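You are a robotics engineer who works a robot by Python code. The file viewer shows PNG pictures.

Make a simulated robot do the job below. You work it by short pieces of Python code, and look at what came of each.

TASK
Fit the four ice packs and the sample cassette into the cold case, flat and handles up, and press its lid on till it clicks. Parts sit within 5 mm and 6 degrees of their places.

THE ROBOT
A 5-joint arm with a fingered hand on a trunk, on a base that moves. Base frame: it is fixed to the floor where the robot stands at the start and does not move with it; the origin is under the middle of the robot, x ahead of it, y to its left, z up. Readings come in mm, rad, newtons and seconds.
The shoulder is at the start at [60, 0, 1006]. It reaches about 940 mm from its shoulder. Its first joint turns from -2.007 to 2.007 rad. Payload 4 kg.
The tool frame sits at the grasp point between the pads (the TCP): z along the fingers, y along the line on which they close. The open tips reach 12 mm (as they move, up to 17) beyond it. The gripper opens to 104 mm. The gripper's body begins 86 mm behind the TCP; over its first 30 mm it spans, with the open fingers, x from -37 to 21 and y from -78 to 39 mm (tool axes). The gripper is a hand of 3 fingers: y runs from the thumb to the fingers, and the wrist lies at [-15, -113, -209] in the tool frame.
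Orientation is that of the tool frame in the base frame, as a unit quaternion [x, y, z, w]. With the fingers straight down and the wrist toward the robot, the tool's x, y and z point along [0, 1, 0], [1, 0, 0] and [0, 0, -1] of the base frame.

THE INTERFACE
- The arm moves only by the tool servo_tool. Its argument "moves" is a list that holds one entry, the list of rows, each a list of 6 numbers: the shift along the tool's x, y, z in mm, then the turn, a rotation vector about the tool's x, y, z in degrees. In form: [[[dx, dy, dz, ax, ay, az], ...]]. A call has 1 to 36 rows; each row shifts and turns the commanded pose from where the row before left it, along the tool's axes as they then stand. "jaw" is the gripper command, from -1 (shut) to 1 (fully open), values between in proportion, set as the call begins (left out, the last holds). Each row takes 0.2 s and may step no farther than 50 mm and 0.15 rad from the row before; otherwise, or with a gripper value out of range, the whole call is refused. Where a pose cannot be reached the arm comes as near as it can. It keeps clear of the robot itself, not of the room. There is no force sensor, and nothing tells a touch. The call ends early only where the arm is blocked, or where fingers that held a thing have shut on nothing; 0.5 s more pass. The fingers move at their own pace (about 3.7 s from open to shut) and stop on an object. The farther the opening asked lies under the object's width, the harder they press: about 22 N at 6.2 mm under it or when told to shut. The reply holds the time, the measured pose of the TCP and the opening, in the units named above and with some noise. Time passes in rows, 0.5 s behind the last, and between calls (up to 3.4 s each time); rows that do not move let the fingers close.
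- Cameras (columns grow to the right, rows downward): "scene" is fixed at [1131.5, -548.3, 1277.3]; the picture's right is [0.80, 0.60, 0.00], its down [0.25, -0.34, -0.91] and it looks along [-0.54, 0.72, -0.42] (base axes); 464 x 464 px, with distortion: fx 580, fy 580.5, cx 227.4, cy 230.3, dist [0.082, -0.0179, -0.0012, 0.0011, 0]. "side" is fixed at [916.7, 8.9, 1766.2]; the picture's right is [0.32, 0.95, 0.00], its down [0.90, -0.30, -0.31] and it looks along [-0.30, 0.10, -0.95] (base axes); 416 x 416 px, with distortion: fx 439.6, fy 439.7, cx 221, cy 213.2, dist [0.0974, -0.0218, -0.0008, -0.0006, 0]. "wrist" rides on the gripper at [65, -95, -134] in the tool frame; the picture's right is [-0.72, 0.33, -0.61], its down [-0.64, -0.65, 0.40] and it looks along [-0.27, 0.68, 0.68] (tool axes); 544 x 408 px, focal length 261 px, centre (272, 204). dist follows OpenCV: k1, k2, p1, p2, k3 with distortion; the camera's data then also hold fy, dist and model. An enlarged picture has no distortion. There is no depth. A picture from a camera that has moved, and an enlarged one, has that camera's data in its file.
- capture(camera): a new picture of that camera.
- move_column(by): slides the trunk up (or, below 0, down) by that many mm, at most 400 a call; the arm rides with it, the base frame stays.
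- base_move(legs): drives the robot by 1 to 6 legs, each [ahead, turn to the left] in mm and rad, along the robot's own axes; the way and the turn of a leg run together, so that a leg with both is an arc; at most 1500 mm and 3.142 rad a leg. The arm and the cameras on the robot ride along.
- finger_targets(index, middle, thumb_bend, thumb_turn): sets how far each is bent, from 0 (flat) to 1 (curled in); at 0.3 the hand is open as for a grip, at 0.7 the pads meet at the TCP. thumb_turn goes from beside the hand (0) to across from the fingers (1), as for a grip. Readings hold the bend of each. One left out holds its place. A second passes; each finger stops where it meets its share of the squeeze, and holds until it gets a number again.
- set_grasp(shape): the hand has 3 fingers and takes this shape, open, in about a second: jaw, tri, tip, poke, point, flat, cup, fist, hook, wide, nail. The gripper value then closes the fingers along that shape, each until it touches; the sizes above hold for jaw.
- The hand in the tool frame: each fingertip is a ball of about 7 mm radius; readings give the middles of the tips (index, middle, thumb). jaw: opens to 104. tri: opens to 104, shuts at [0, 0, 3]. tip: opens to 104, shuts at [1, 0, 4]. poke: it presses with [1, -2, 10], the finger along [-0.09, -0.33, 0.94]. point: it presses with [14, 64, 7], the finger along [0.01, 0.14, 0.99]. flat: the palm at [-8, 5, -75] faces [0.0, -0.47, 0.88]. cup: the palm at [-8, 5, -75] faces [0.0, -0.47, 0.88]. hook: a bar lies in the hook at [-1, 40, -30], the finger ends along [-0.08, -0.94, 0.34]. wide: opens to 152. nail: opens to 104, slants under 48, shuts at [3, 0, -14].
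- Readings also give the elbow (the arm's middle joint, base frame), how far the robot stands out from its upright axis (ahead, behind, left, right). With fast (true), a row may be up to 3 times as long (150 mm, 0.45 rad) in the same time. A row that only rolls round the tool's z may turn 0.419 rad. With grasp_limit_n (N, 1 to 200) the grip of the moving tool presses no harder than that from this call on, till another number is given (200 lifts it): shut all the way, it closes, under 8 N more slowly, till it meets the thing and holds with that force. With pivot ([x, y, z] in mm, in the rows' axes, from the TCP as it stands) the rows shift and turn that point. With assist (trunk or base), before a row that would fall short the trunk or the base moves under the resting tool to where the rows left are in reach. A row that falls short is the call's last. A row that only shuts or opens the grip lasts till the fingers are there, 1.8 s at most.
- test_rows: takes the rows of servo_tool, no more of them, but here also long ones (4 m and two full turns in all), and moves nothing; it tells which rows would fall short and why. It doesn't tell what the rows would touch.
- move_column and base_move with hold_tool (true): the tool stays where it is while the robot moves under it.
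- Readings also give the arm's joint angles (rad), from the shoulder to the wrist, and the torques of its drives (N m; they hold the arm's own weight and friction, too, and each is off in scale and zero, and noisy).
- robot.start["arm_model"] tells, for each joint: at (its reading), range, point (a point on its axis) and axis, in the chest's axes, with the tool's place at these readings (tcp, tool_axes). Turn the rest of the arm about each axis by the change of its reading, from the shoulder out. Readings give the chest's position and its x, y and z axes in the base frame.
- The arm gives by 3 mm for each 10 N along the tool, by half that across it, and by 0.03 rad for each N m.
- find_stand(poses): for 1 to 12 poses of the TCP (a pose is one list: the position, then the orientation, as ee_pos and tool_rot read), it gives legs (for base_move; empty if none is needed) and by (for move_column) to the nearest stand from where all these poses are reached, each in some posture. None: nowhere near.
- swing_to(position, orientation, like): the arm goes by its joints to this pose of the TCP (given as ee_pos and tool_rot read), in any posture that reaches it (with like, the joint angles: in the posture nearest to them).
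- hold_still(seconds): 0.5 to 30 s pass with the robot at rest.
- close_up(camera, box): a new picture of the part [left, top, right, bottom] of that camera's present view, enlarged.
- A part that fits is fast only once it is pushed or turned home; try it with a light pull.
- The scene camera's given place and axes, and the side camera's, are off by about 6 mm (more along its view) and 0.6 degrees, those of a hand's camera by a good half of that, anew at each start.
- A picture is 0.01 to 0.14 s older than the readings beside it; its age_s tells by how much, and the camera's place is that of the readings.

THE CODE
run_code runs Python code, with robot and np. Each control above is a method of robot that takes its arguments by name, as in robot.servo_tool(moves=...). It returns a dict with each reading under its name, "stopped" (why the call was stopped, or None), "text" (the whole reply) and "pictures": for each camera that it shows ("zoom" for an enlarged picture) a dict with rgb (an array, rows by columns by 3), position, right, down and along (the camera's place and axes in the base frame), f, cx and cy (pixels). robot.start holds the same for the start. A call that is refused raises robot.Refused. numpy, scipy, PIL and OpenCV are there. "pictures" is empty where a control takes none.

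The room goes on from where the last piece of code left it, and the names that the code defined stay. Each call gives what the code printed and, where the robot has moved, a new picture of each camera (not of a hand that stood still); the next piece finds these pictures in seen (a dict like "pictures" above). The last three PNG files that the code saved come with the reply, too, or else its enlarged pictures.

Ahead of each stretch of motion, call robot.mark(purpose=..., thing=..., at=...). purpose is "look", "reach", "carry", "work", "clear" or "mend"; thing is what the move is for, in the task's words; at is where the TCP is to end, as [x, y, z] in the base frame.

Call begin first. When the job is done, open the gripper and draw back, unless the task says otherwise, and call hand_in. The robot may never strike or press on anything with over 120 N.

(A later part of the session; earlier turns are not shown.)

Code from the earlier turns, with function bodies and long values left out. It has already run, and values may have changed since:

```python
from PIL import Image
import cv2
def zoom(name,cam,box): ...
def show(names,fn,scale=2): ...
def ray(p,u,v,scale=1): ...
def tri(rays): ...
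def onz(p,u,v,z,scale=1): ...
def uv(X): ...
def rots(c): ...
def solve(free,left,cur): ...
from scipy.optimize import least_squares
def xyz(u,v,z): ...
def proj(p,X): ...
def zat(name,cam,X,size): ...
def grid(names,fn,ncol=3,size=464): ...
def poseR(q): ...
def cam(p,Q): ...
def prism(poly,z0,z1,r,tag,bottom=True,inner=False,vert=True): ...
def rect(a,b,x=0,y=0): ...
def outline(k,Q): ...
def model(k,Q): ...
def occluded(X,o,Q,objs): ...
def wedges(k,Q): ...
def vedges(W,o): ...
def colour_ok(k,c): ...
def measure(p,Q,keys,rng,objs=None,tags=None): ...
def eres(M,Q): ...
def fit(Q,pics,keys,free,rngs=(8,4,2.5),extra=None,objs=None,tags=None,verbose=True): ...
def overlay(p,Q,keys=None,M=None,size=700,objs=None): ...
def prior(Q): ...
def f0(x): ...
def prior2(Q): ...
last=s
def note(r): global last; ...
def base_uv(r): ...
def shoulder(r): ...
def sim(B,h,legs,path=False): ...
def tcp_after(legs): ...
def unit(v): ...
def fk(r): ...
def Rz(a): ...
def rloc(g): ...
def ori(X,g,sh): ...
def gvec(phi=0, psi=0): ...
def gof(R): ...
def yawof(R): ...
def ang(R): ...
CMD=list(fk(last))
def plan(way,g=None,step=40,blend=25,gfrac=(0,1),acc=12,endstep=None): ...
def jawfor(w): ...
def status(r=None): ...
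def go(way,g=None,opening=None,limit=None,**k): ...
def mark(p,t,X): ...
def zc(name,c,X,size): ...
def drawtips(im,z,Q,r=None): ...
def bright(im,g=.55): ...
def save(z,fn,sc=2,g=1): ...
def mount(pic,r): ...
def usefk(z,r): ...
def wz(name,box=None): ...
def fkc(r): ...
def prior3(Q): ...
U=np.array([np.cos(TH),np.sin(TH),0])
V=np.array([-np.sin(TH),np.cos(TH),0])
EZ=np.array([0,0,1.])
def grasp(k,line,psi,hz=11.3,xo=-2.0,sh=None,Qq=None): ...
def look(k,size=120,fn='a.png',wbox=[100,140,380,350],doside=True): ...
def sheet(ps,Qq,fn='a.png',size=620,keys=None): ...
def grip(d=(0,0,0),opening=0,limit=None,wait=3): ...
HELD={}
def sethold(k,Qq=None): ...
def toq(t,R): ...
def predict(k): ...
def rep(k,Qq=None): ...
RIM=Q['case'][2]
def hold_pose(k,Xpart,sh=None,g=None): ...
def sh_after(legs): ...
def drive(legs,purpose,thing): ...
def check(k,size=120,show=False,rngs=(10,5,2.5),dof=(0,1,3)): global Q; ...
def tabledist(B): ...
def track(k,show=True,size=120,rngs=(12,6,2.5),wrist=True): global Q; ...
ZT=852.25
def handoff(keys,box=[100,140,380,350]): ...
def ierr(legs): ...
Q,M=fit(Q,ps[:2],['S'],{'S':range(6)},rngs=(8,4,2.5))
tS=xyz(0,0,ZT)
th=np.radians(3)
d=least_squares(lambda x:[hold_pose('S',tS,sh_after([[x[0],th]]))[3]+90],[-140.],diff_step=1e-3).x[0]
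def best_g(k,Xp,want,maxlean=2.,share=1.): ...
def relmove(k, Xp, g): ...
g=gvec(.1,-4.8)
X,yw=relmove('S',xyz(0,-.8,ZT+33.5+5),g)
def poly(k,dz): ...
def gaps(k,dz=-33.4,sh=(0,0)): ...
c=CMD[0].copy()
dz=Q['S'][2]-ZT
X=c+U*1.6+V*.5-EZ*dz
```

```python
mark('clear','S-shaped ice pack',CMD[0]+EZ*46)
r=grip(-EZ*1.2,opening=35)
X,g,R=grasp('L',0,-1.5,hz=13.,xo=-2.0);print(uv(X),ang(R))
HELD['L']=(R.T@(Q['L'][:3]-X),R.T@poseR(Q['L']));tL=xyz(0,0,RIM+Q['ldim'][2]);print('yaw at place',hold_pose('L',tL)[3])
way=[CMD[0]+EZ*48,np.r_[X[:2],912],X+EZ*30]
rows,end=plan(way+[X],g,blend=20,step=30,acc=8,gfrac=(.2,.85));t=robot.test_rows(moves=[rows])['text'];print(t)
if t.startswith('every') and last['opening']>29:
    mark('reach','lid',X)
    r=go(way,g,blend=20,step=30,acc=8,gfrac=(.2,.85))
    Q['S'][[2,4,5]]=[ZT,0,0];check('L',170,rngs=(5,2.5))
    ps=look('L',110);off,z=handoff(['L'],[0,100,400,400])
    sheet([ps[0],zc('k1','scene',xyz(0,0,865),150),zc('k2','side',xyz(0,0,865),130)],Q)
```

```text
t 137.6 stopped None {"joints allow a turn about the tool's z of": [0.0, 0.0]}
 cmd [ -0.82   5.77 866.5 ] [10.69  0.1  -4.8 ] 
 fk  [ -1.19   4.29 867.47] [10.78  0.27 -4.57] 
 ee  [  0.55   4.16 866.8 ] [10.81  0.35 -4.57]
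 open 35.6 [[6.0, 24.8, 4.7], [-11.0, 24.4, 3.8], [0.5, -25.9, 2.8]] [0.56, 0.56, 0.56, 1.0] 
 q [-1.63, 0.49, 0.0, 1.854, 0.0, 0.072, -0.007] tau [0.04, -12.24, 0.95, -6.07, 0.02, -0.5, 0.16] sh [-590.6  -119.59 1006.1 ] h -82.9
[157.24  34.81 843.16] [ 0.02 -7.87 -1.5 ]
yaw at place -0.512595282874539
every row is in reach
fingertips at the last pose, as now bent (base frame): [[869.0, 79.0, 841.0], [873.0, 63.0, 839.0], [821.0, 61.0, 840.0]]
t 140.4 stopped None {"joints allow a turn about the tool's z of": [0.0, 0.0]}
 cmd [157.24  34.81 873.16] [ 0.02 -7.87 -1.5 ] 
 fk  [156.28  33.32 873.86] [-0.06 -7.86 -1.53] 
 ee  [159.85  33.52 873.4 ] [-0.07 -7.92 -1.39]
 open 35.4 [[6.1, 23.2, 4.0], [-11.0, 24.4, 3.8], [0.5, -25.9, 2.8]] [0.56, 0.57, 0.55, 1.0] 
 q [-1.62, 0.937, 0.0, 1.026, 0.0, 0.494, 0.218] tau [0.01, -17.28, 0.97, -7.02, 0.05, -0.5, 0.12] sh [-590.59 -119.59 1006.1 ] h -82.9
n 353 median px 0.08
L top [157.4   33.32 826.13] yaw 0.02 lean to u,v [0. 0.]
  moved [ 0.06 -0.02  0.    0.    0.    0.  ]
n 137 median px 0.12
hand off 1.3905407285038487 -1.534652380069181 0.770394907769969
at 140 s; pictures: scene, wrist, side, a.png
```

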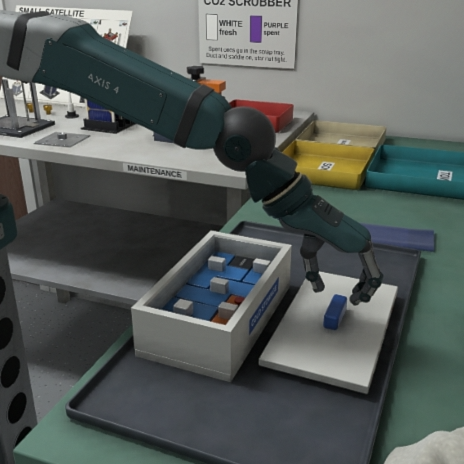

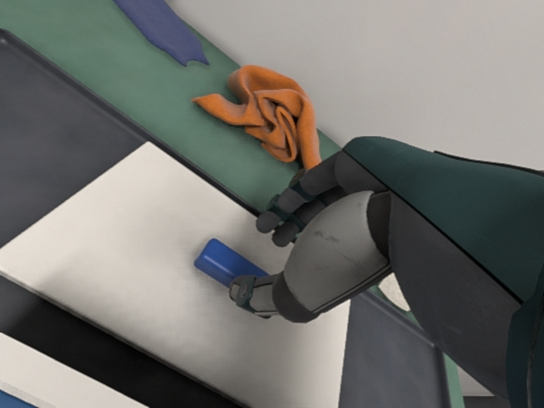

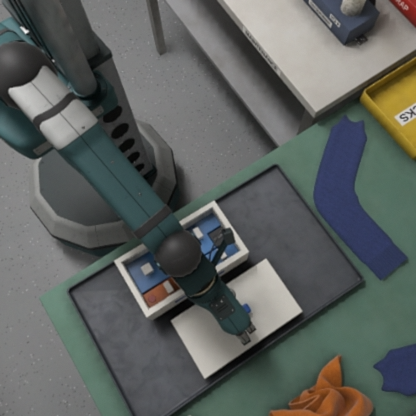

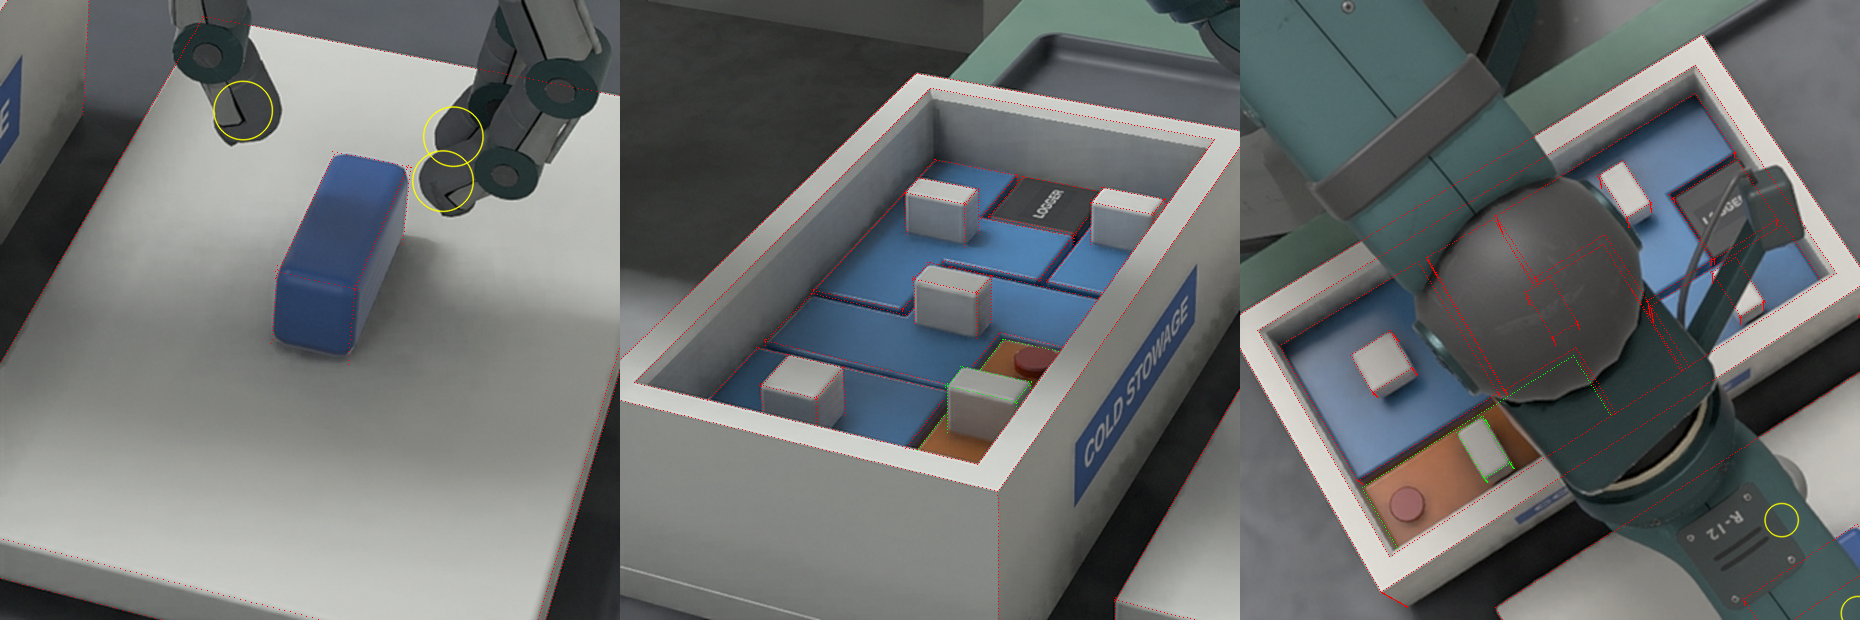

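```python
zS=zc('k3','scene',xyz(0,0,858),90);Q,M=fit(Q,[zS],['S'],{'S':[0,1,3]},rngs=(5,2.5));rep('S')
Image.fromarray(bright(overlay(zS,Q,size=928),.8)).save('b.png')
r=go([X+V*2.2-EZ*1.],opening=30,step=14,acc=6,endstep=4)
r=grip(limit=11)
def lookL():
    q=Q['L'];R=poseR(q);ps=[]
    for a,b in((-40,-85),(40,-85),(-40,85),(40,85)): ps.append(zc('t','side',q[:3]+R@[a,b,0],72))
    for b in(-70,60): ps.append(zc('t','scene',q[:3]+R@[0,b,-5],130))
    return ps
def trackL(pred=True,rngs=(14,8,4,2.5),show=True,dof=range(6)):
    global Q
    if pred: predict('L');rep('L')
    ps=lookL();Q,M=fit(Q,ps,['L'],{'L':dof},rngs=rngs,tags=('l','lh'));rep('L');sethold('L')
    if show: grid([bright(overlay(z,Q,['L','case'],size=600),.9) for z in ps],'a.png',3,600)
    return ps
trackL(False,(8,4,2.5),False)
X,g,R,yw=hold_pose('L',tL+EZ*18);print(yw)
if 12<last['opening']<21:
    mark('carry','lid',X-EZ*18)
    r=go([CMD[0]+EZ*90,X+EZ*5,X],g,blend=12,step=24,acc=6,endstep=3)
    ps=trackL();print(hold_pose('L',tL)[3])
```

```text
n 75 median px 0.12
S top [  1.35  -1.47 852.25] yaw -90.48 lean to u,v [0. 0.]
t 141.8 stopped None {"joints allow a turn about the tool's z of": [0.0, 0.0]}
 cmd [157.24  37.01 842.16] [ 0.18 -7.87 -1.5 ] 
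 fk  [156.75  37.37 842.59] [ 0.05 -8.02 -1.62] 
 ee  [158.93  35.61 841.6 ] [ 0.   -7.97 -1.65]
 open 28.0 [[5.4, 21.6, 4.1], [-11.0, 22.6, 4.3], [-0.4, -22.7, 3.0]] [0.59, 0.59, 0.59, 1.0] 
 q [-1.625, 0.979, 0.0, 1.04, 0.0, 0.436, 0.222] tau [0.2, -17.03, 1.05, -6.94, 0.04, -0.54, 0.12] sh [-590.5  -119.62 1006.1 ] h -82.9
t 143.1 stopped None {"joints allow a turn about the tool's z of": [0.0, 0.0]}
 cmd [157.24  37.01 842.16] [ 0.18 -7.87 -1.5 ] 
 fk  [156.76  37.45 842.54] [ 0.05 -8.02 -1.62] 
 ee  [158.86  35.73 841.3 ] [ 0.09 -8.08 -1.42]
 open 15.3 [[6.0, 13.6, 3.5], [-11.1, 14.2, 4.3], [-0.4, -16.6, 3.3]] [0.65, 0.65, 0.63, 1.0] 
 q [-1.625, 0.979, 0.0, 1.04, 0.0, 0.436, 0.222] tau [0.21, -17.77, 1.02, -7.24, 0.02, -0.56, 0.13] sh [-590.47 -119.52 1006.11] h -82.9
n 586 median px 0.11
L top [156.61  33.32 825.96] yaw 0.00 lean to u,v [-0.05 -0.12]
in tool [-6.4  -0.62 15.83] lean [-7.9  -1.57]
-0.33702004765776117
t 146.6 stopped None {"joints allow a turn about the tool's z of": [0.0, 0.0]}
 cmd [  0.19   4.16 926.6 ] [-0.29 -7.9  -1.57] 
 fk  [ -0.14   4.72 927.86] [-0.08 -7.81 -1.65] 
 ee  [  1.3    4.28 927.  ] [-0.08 -7.74 -1.53]
 open 15.3 [[6.0, 13.6, 3.5], [-11.1, 14.2, 4.3], [-0.4, -16.6, 3.3]] [0.65, 0.65, 0.63, 1.0] 
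 q [-1.618, 0.401, 0.0, 1.785, 0.0, 0.269, 0.216] tau [-0.12, -12.17, 1.04, -7.7, 0.04, -0.59, 0.19] sh [-590.5  -119.62 1006.1 ] h -82.9
L top [ -0.29   0.53 911.3 ] yaw -0.13 lean to u,v [-0.08  0.09]
n 483 median px 0.07
L top [ -0.39   0.57 911.55] yaw 0.38 lean to u,v [0.1  0.74]
in tool [-6.32 -0.71 15.58] lean [-8.55 -1.75]
-0.6255318023642982
at 147 s; pictures: scene, wrist, side, b.png, a.png
```

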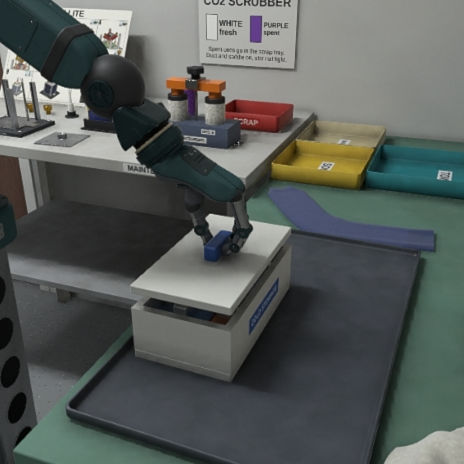

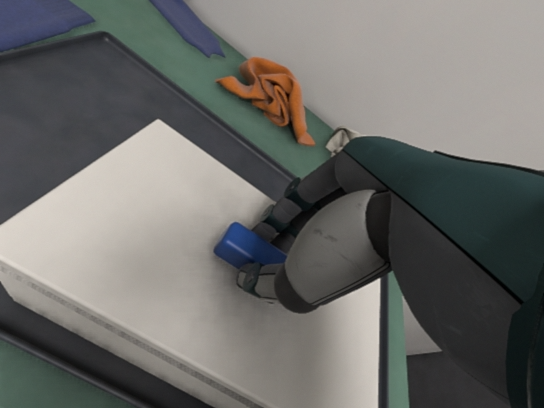

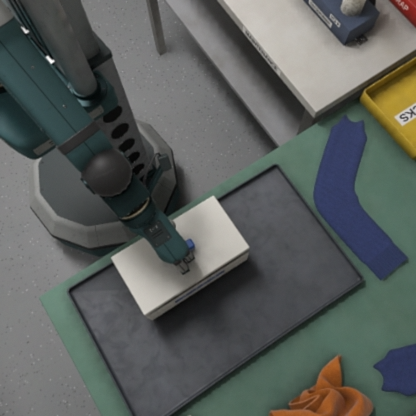

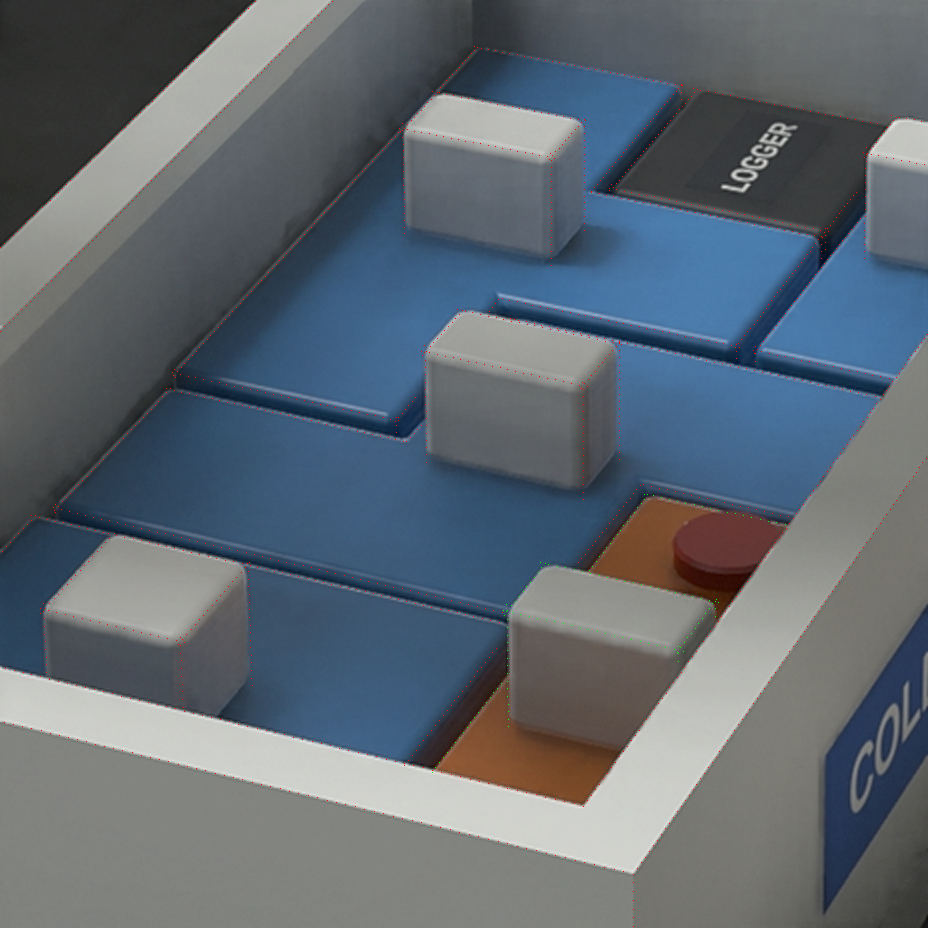

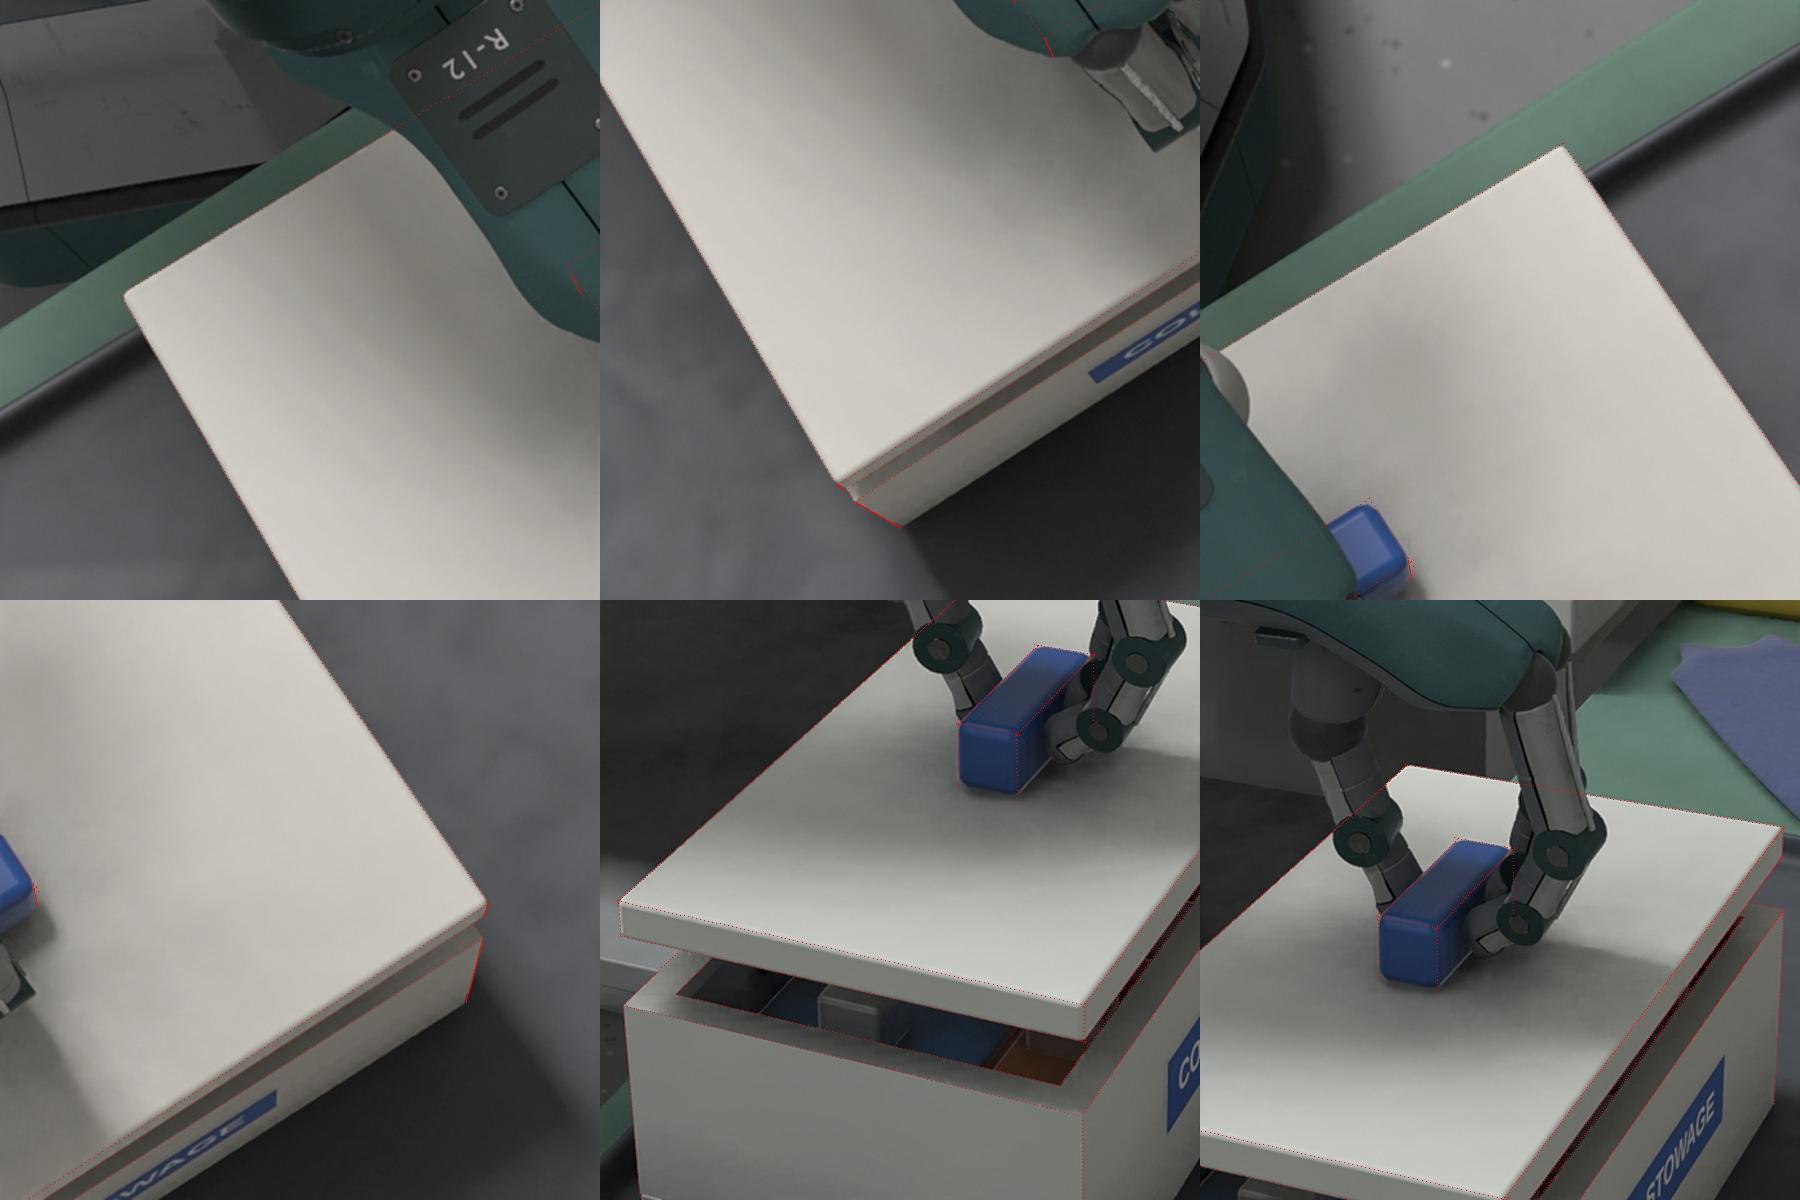

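```python
g=gvec(-8.3,-1.65);X,yw=relmove('L',tL,g);print(yw)
mark('carry','lid',X)
r=go([X],g,step=5,acc=2,gfrac=(0,.45))
ps=trackL(rngs=(14,8,4,2.5));print('above home',Q['L'][2]-tL[2])
```

```text
-0.3265045364722585
t 148.2 stopped None {"joints allow a turn about the tool's z of": [0.0, 0.0]}
 cmd [  0.63   3.44 907.11] [-0.86 -8.3  -1.65] 
 fk  [ -0.04   2.74 909.01] [-0.9  -8.25 -1.47] 
 ee  [  1.34   2.   908.4 ] [-0.73 -8.23 -1.54]
 open 15.2 [[6.0, 13.6, 3.5], [-11.1, 14.2, 4.3], [-0.4, -16.6, 3.3]] [0.65, 0.65, 0.63, 1.0] 
 q [-1.614, 0.429, 0.0, 1.803, 0.0, 0.225, 0.229] tau [0.79, -12.07, 1.02, -6.05, 0.03, -0.46, 0.03] sh [-590.59 -119.59 1006.1 ] h -82.9
L top [ -0.4   -1.27 892.67] yaw -0.43 lean to u,v [0.28 0.29]
n 483 median px 0.07
L top [ -0.06  -0.43 893.63] yaw -0.20 lean to u,v [0.   0.02]
in tool [-5.35 -0.36 14.76] lean [-8.28 -1.47]
above home 1.6003144105047795
at 148 s; pictures: scene, wrist, side, a.png
```

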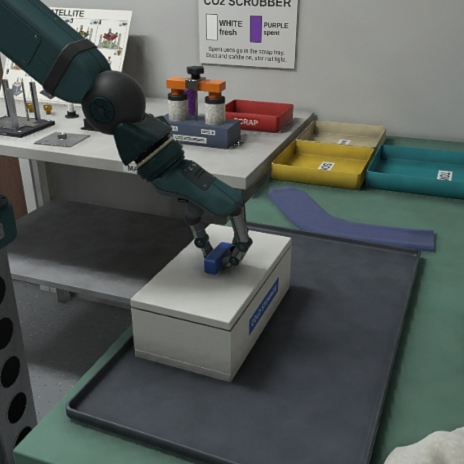

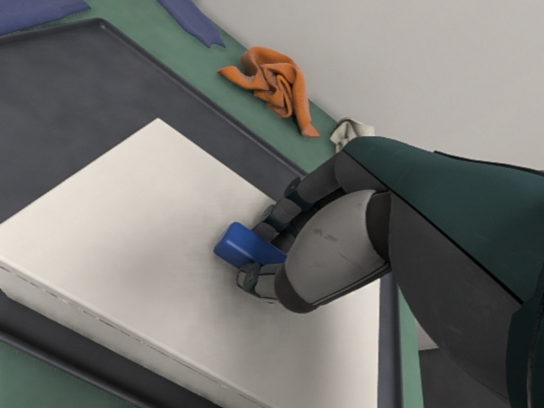

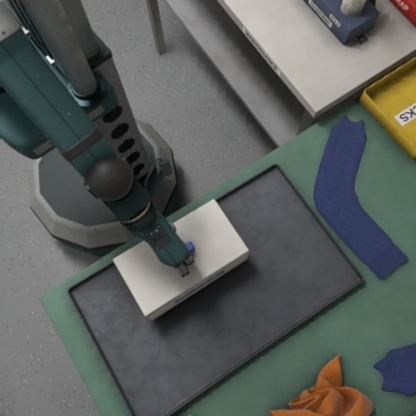

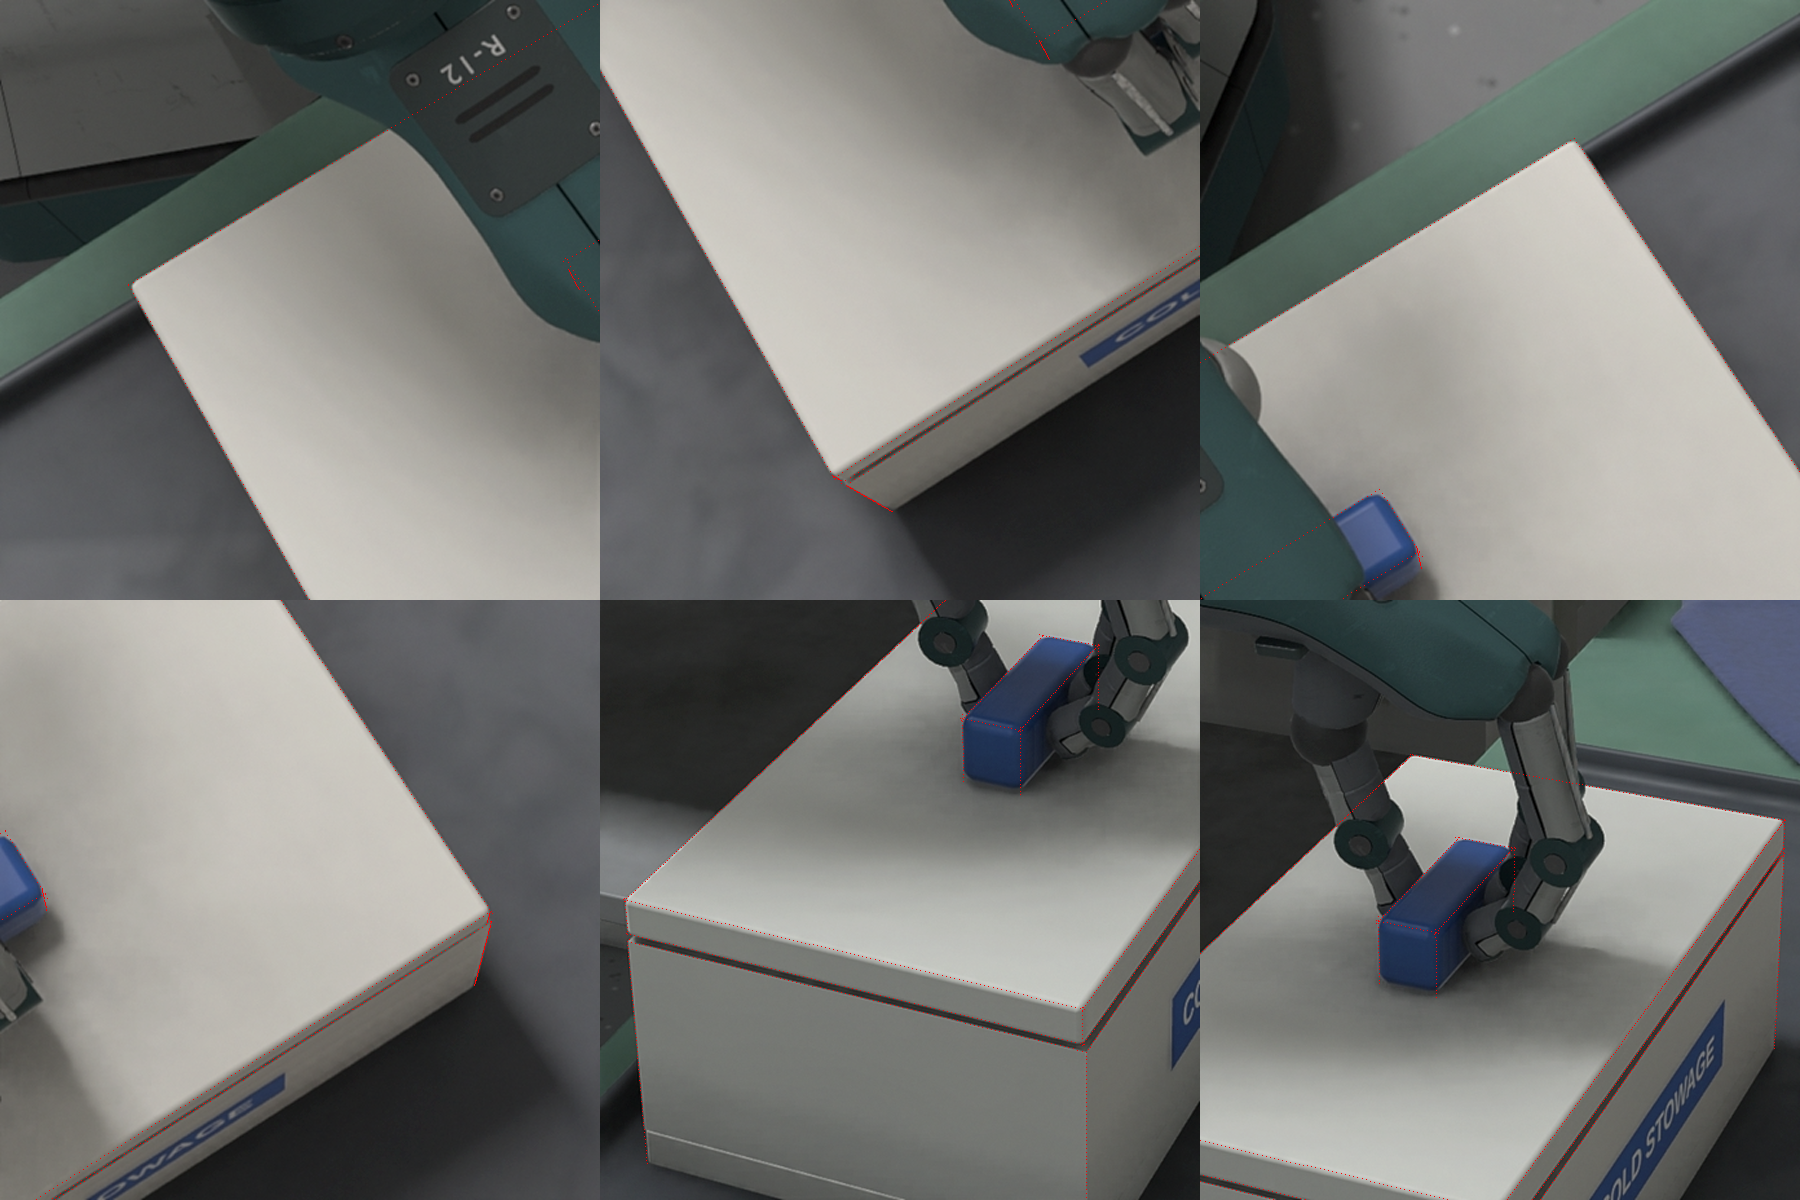

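```python
Xseat=CMD[0].copy();tau0=np.array(last['joint torques'])
X=Xseat-EZ*10+V*.5;mark('work','lid',X)
r=go([X],step=3,acc=2)
print('force ~',(np.array(last['joint torques'])-[0,-12.2,0,-7.2,0,0,0])[[1,3]]/[.6,.46])
ps=trackL(False,rngs=(10,5,2.5));print('above home',Q['L'][2]-tL[2])
```

```text
t 149.5 stopped None {"joints allow a turn about the tool's z of": [0.0, 0.0]}
 cmd [  0.63   3.94 897.11] [-0.81 -8.3  -1.65] 
 fk  [  0.72   2.22 906.24] [-0.9  -8.32 -1.83] 
 ee  [  3.12   3.71 905.8 ] [-0.84 -8.19 -1.86]
 open 15.9 [[6.0, 13.6, 3.5], [-11.1, 14.2, 4.3], [-0.4, -16.6, 3.3]] [0.66, 0.65, 0.63, 1.0] 
 q [-1.614, 0.438, 0.0, 1.805, 0.0, 0.209, 0.229] tau [-0.25, -5.13, 1.06, -0.32, 0.02, 0.55, -0.09] sh [-591.52 -120.39 1006.7 ] h -82.9
force ~ [11.78 14.96]
n 484 median px 0.08
L top [  0.16  -0.06 892.44] yaw -0.20 lean to u,v [0.01 0.03]
in tool [-4.27 -0.96 13.3 ] lean [-8.35 -1.85]
above home 0.41342180441745313
at 149 s; pictures: scene, wrist, side, a.png
```

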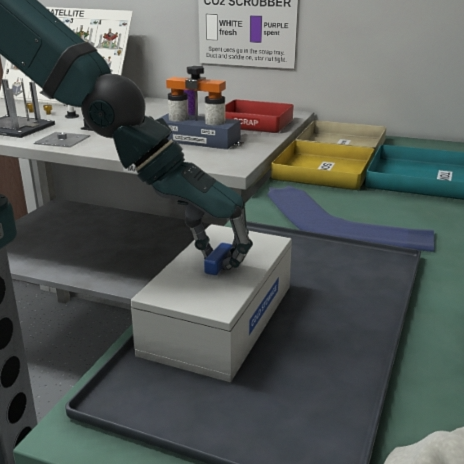

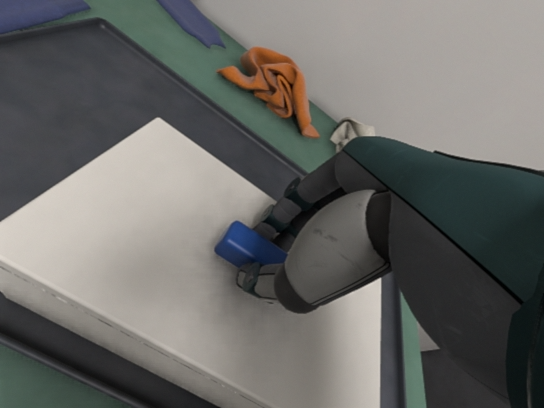

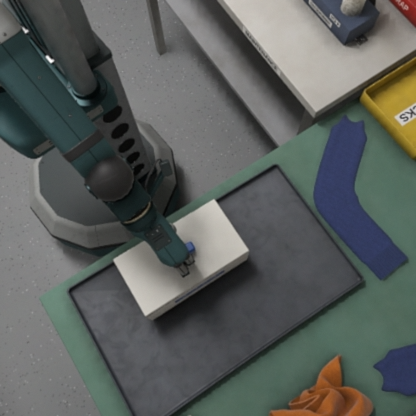

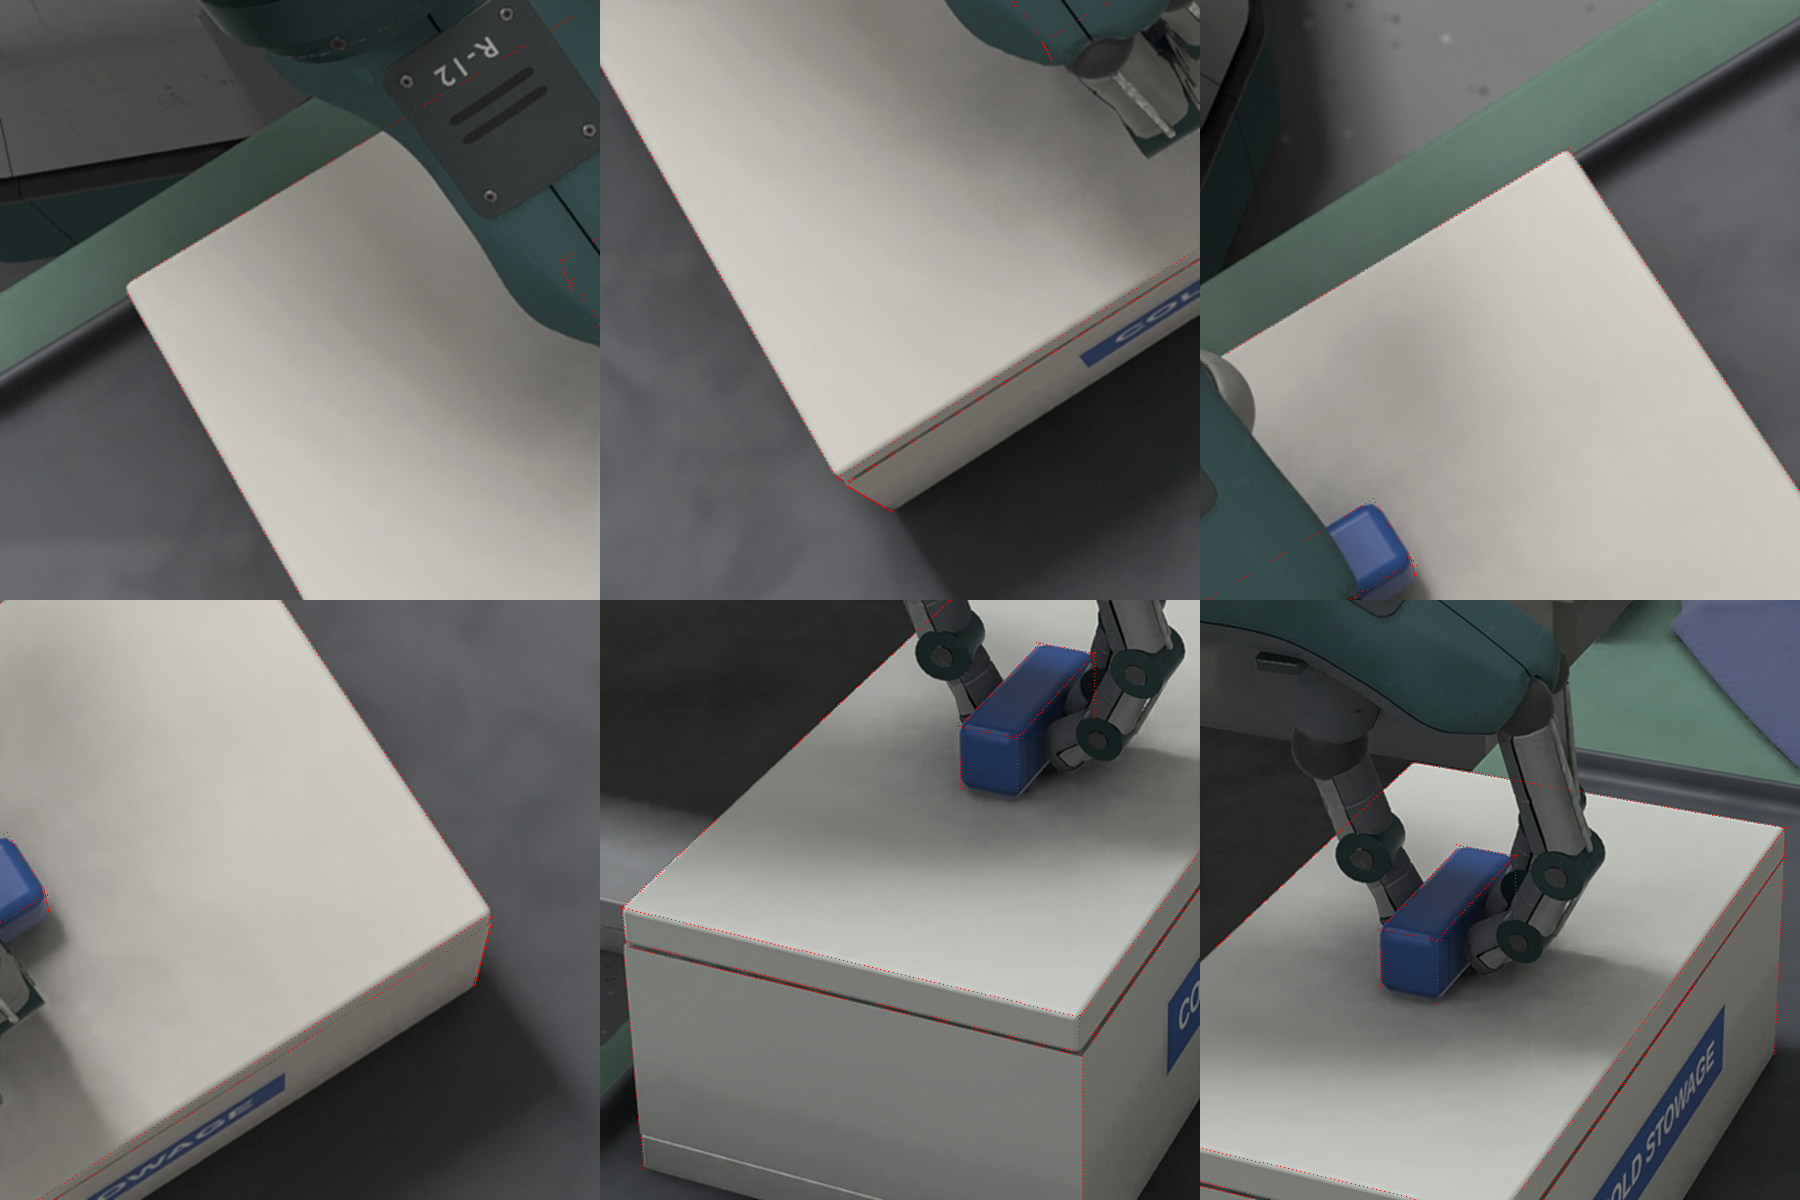

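```python
X=CMD[0]-EZ*11-U*.5;mark('work','lid',X)
r=go([X],step=3,acc=2)
print('force ~',(np.array(last['joint torques'])-[0,-12.2,0,-7.2,0,0,0])[[1,3]]/[.6,.46])
ps=trackL(False,rngs=(10,5,2.5));print('above home',Q['L'][2]-tL[2])
```

```text
t 150.7 stopped None {"joints allow a turn about the tool's z of": [0.0, 0.0]}
 cmd [  0.13   3.94 886.11] [-0.75 -8.3  -1.65] 
 fk  [  1.99   3.61 902.85] [-0.9  -8.37 -2.12] 
 ee  [  2.63   3.84 902.6 ] [-0.76 -8.18 -2.02]
 open 18.2 [[5.8, 11.7, 3.4], [-10.1, 13.5, 3.1], [0.7, -17.4, 1.9]] [0.66, 0.66, 0.61, 1.0] 
 q [-1.614, 0.445, 0.0, 1.806, 0.0, 0.197, 0.229] tau [0.13, 0.88, 1.01, 4.93, 0.03, 1.47, -0.37] sh [-591.63 -119.23 1005.8 ] h -82.9
force ~ [21.8  26.37]
n 491 median px 0.08
L top [  0.18  -0.07 892.44] yaw -0.20 lean to u,v [0.01 0.02]
in tool [-5.17 -2.14  9.69] lean [-8.38 -2.13]
above home 0.4065623621152099
at 151 s; pictures: scene, wrist, side, a.png
```

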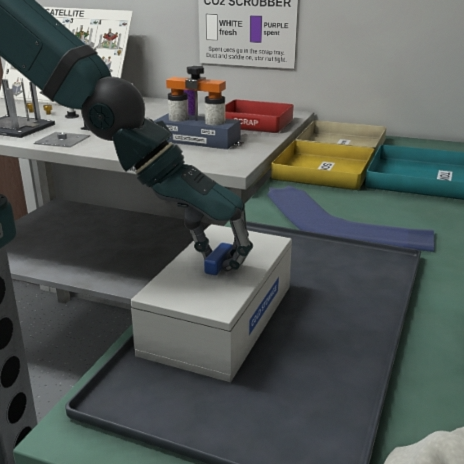

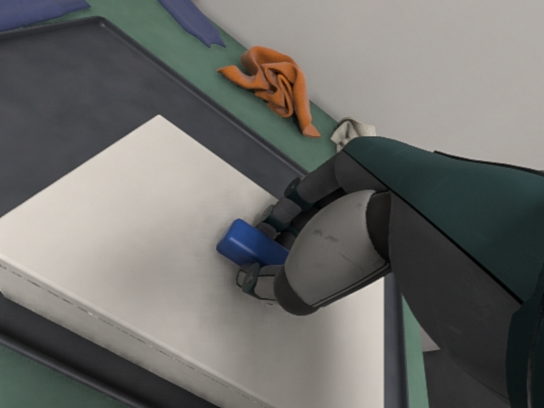

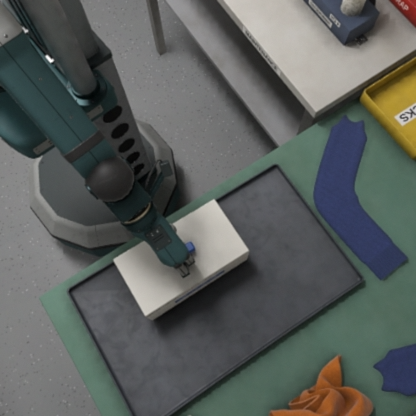

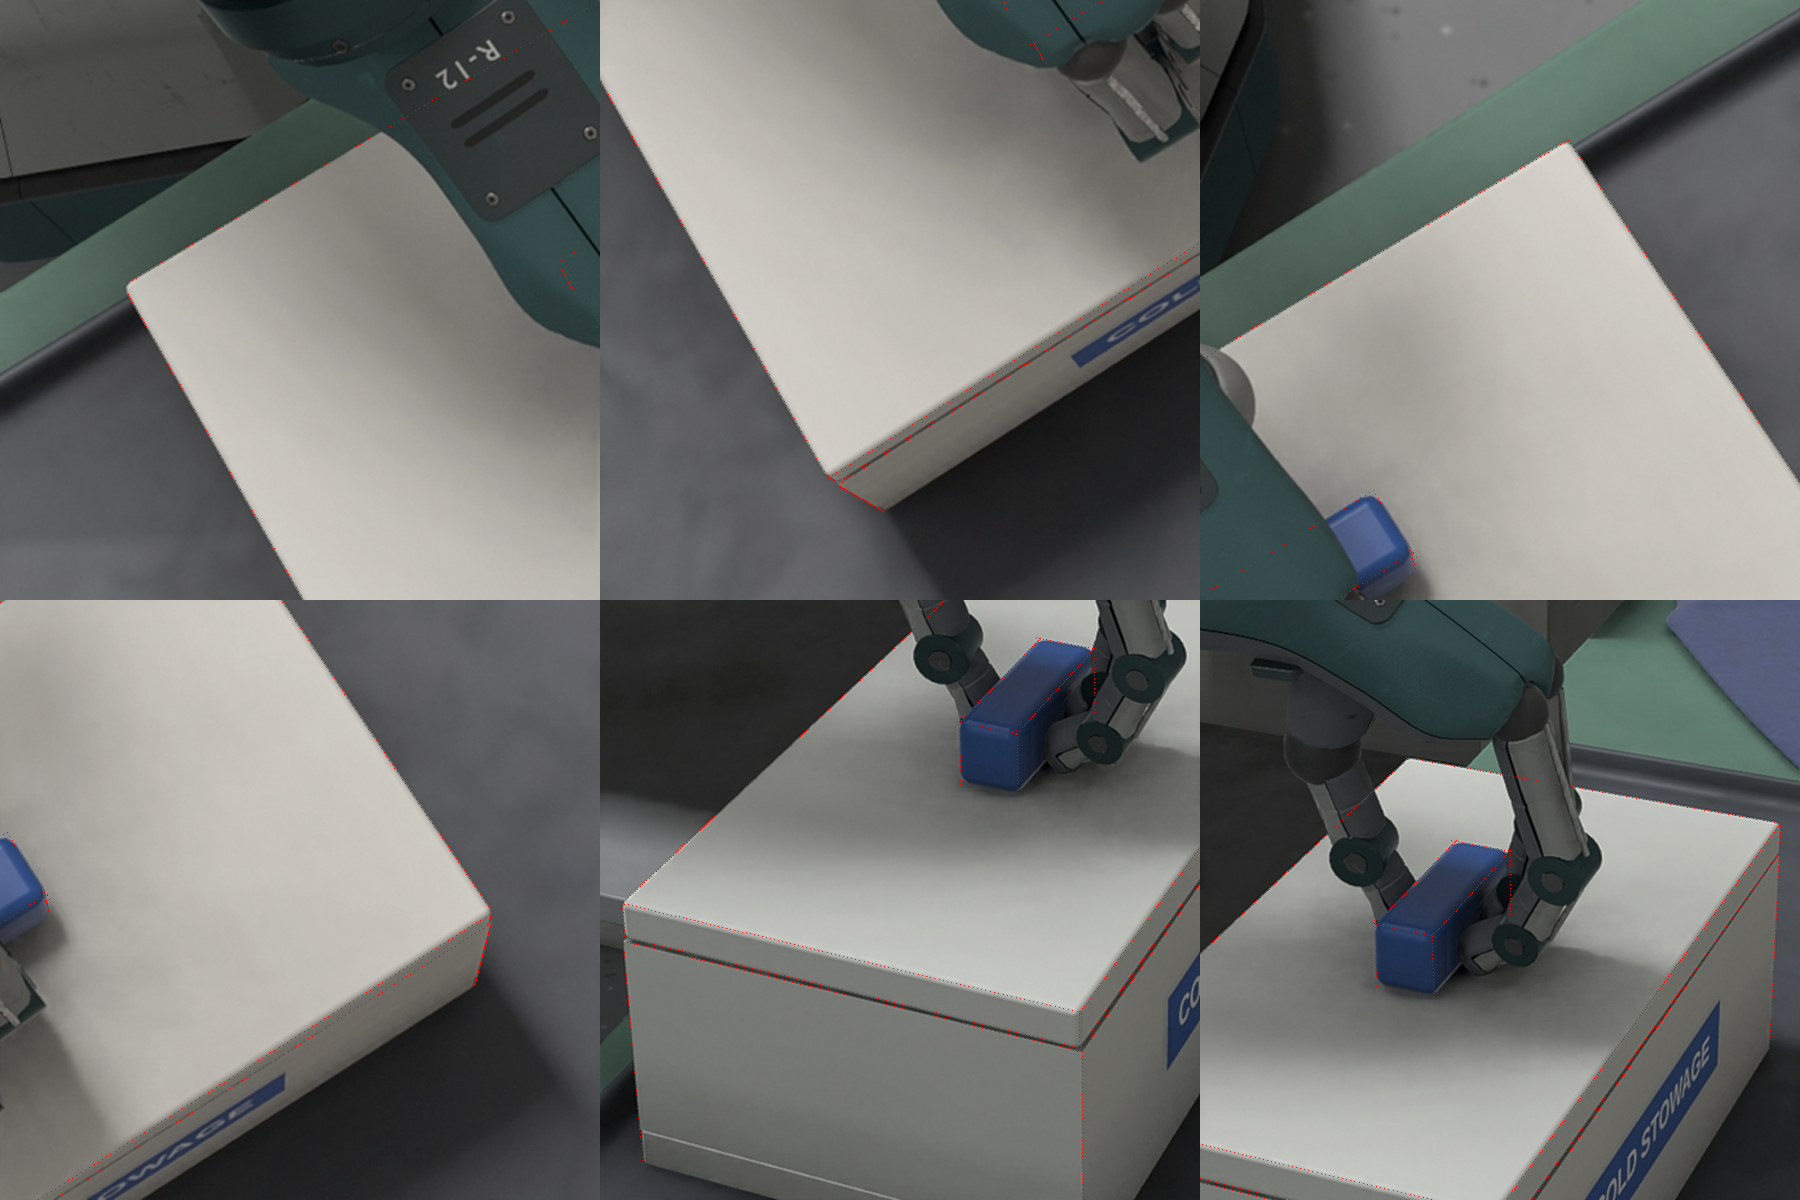

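```python
X=np.r_[(CMD[0]+U*.7)[:2],909.3];mark('work','lid',X)
r=go([X],step=7,acc=4,endstep=2)
print('force ~',(np.array(last['joint torques'])-[0,-12.2,0,-7.0,0,0,0])[[1,3]]/[.6,.46])
ps=trackL(False,rngs=(10,5,2.5));print('above home',Q['L'][2]-tL[2])
```

```text
t 152.4 stopped None {"joints allow a turn about the tool's z of": [0.0, 0.0]}
 cmd [  0.83   3.94 909.3 ] [-0.87 -8.3  -1.65] 
 fk  [  1.08   2.09 910.62] [-0.9  -8.24 -1.41] 
 ee  [  1.66   3.26 910.5 ] [-0.82 -8.23 -1.54]
 open 16.5 [[5.7, 12.8, 3.7], [-10.8, 14.1, 2.9], [0.7, -17.4, 1.9]] [0.65, 0.65, 0.62, 1.0] 
 q [-1.614, 0.426, 0.0, 1.803, 0.0, 0.229, 0.229] tau [0.01, -12.64, 1.02, -7.53, 0.01, -0.62, 0.15] sh [-588.97 -120.1  1006.4 ] h -82.9
force ~ [-0.73 -1.15]
n 487 median px 0.09
L top [ -0.33  -0.47 898.13] yaw -0.11 lean to u,v [ 0.5  -0.04]
in tool [-4.34 -1.68 11.95] lean [-8.21 -1.91]
above home 6.104548440523104
at 152 s; pictures: scene, wrist, side, a.png
```

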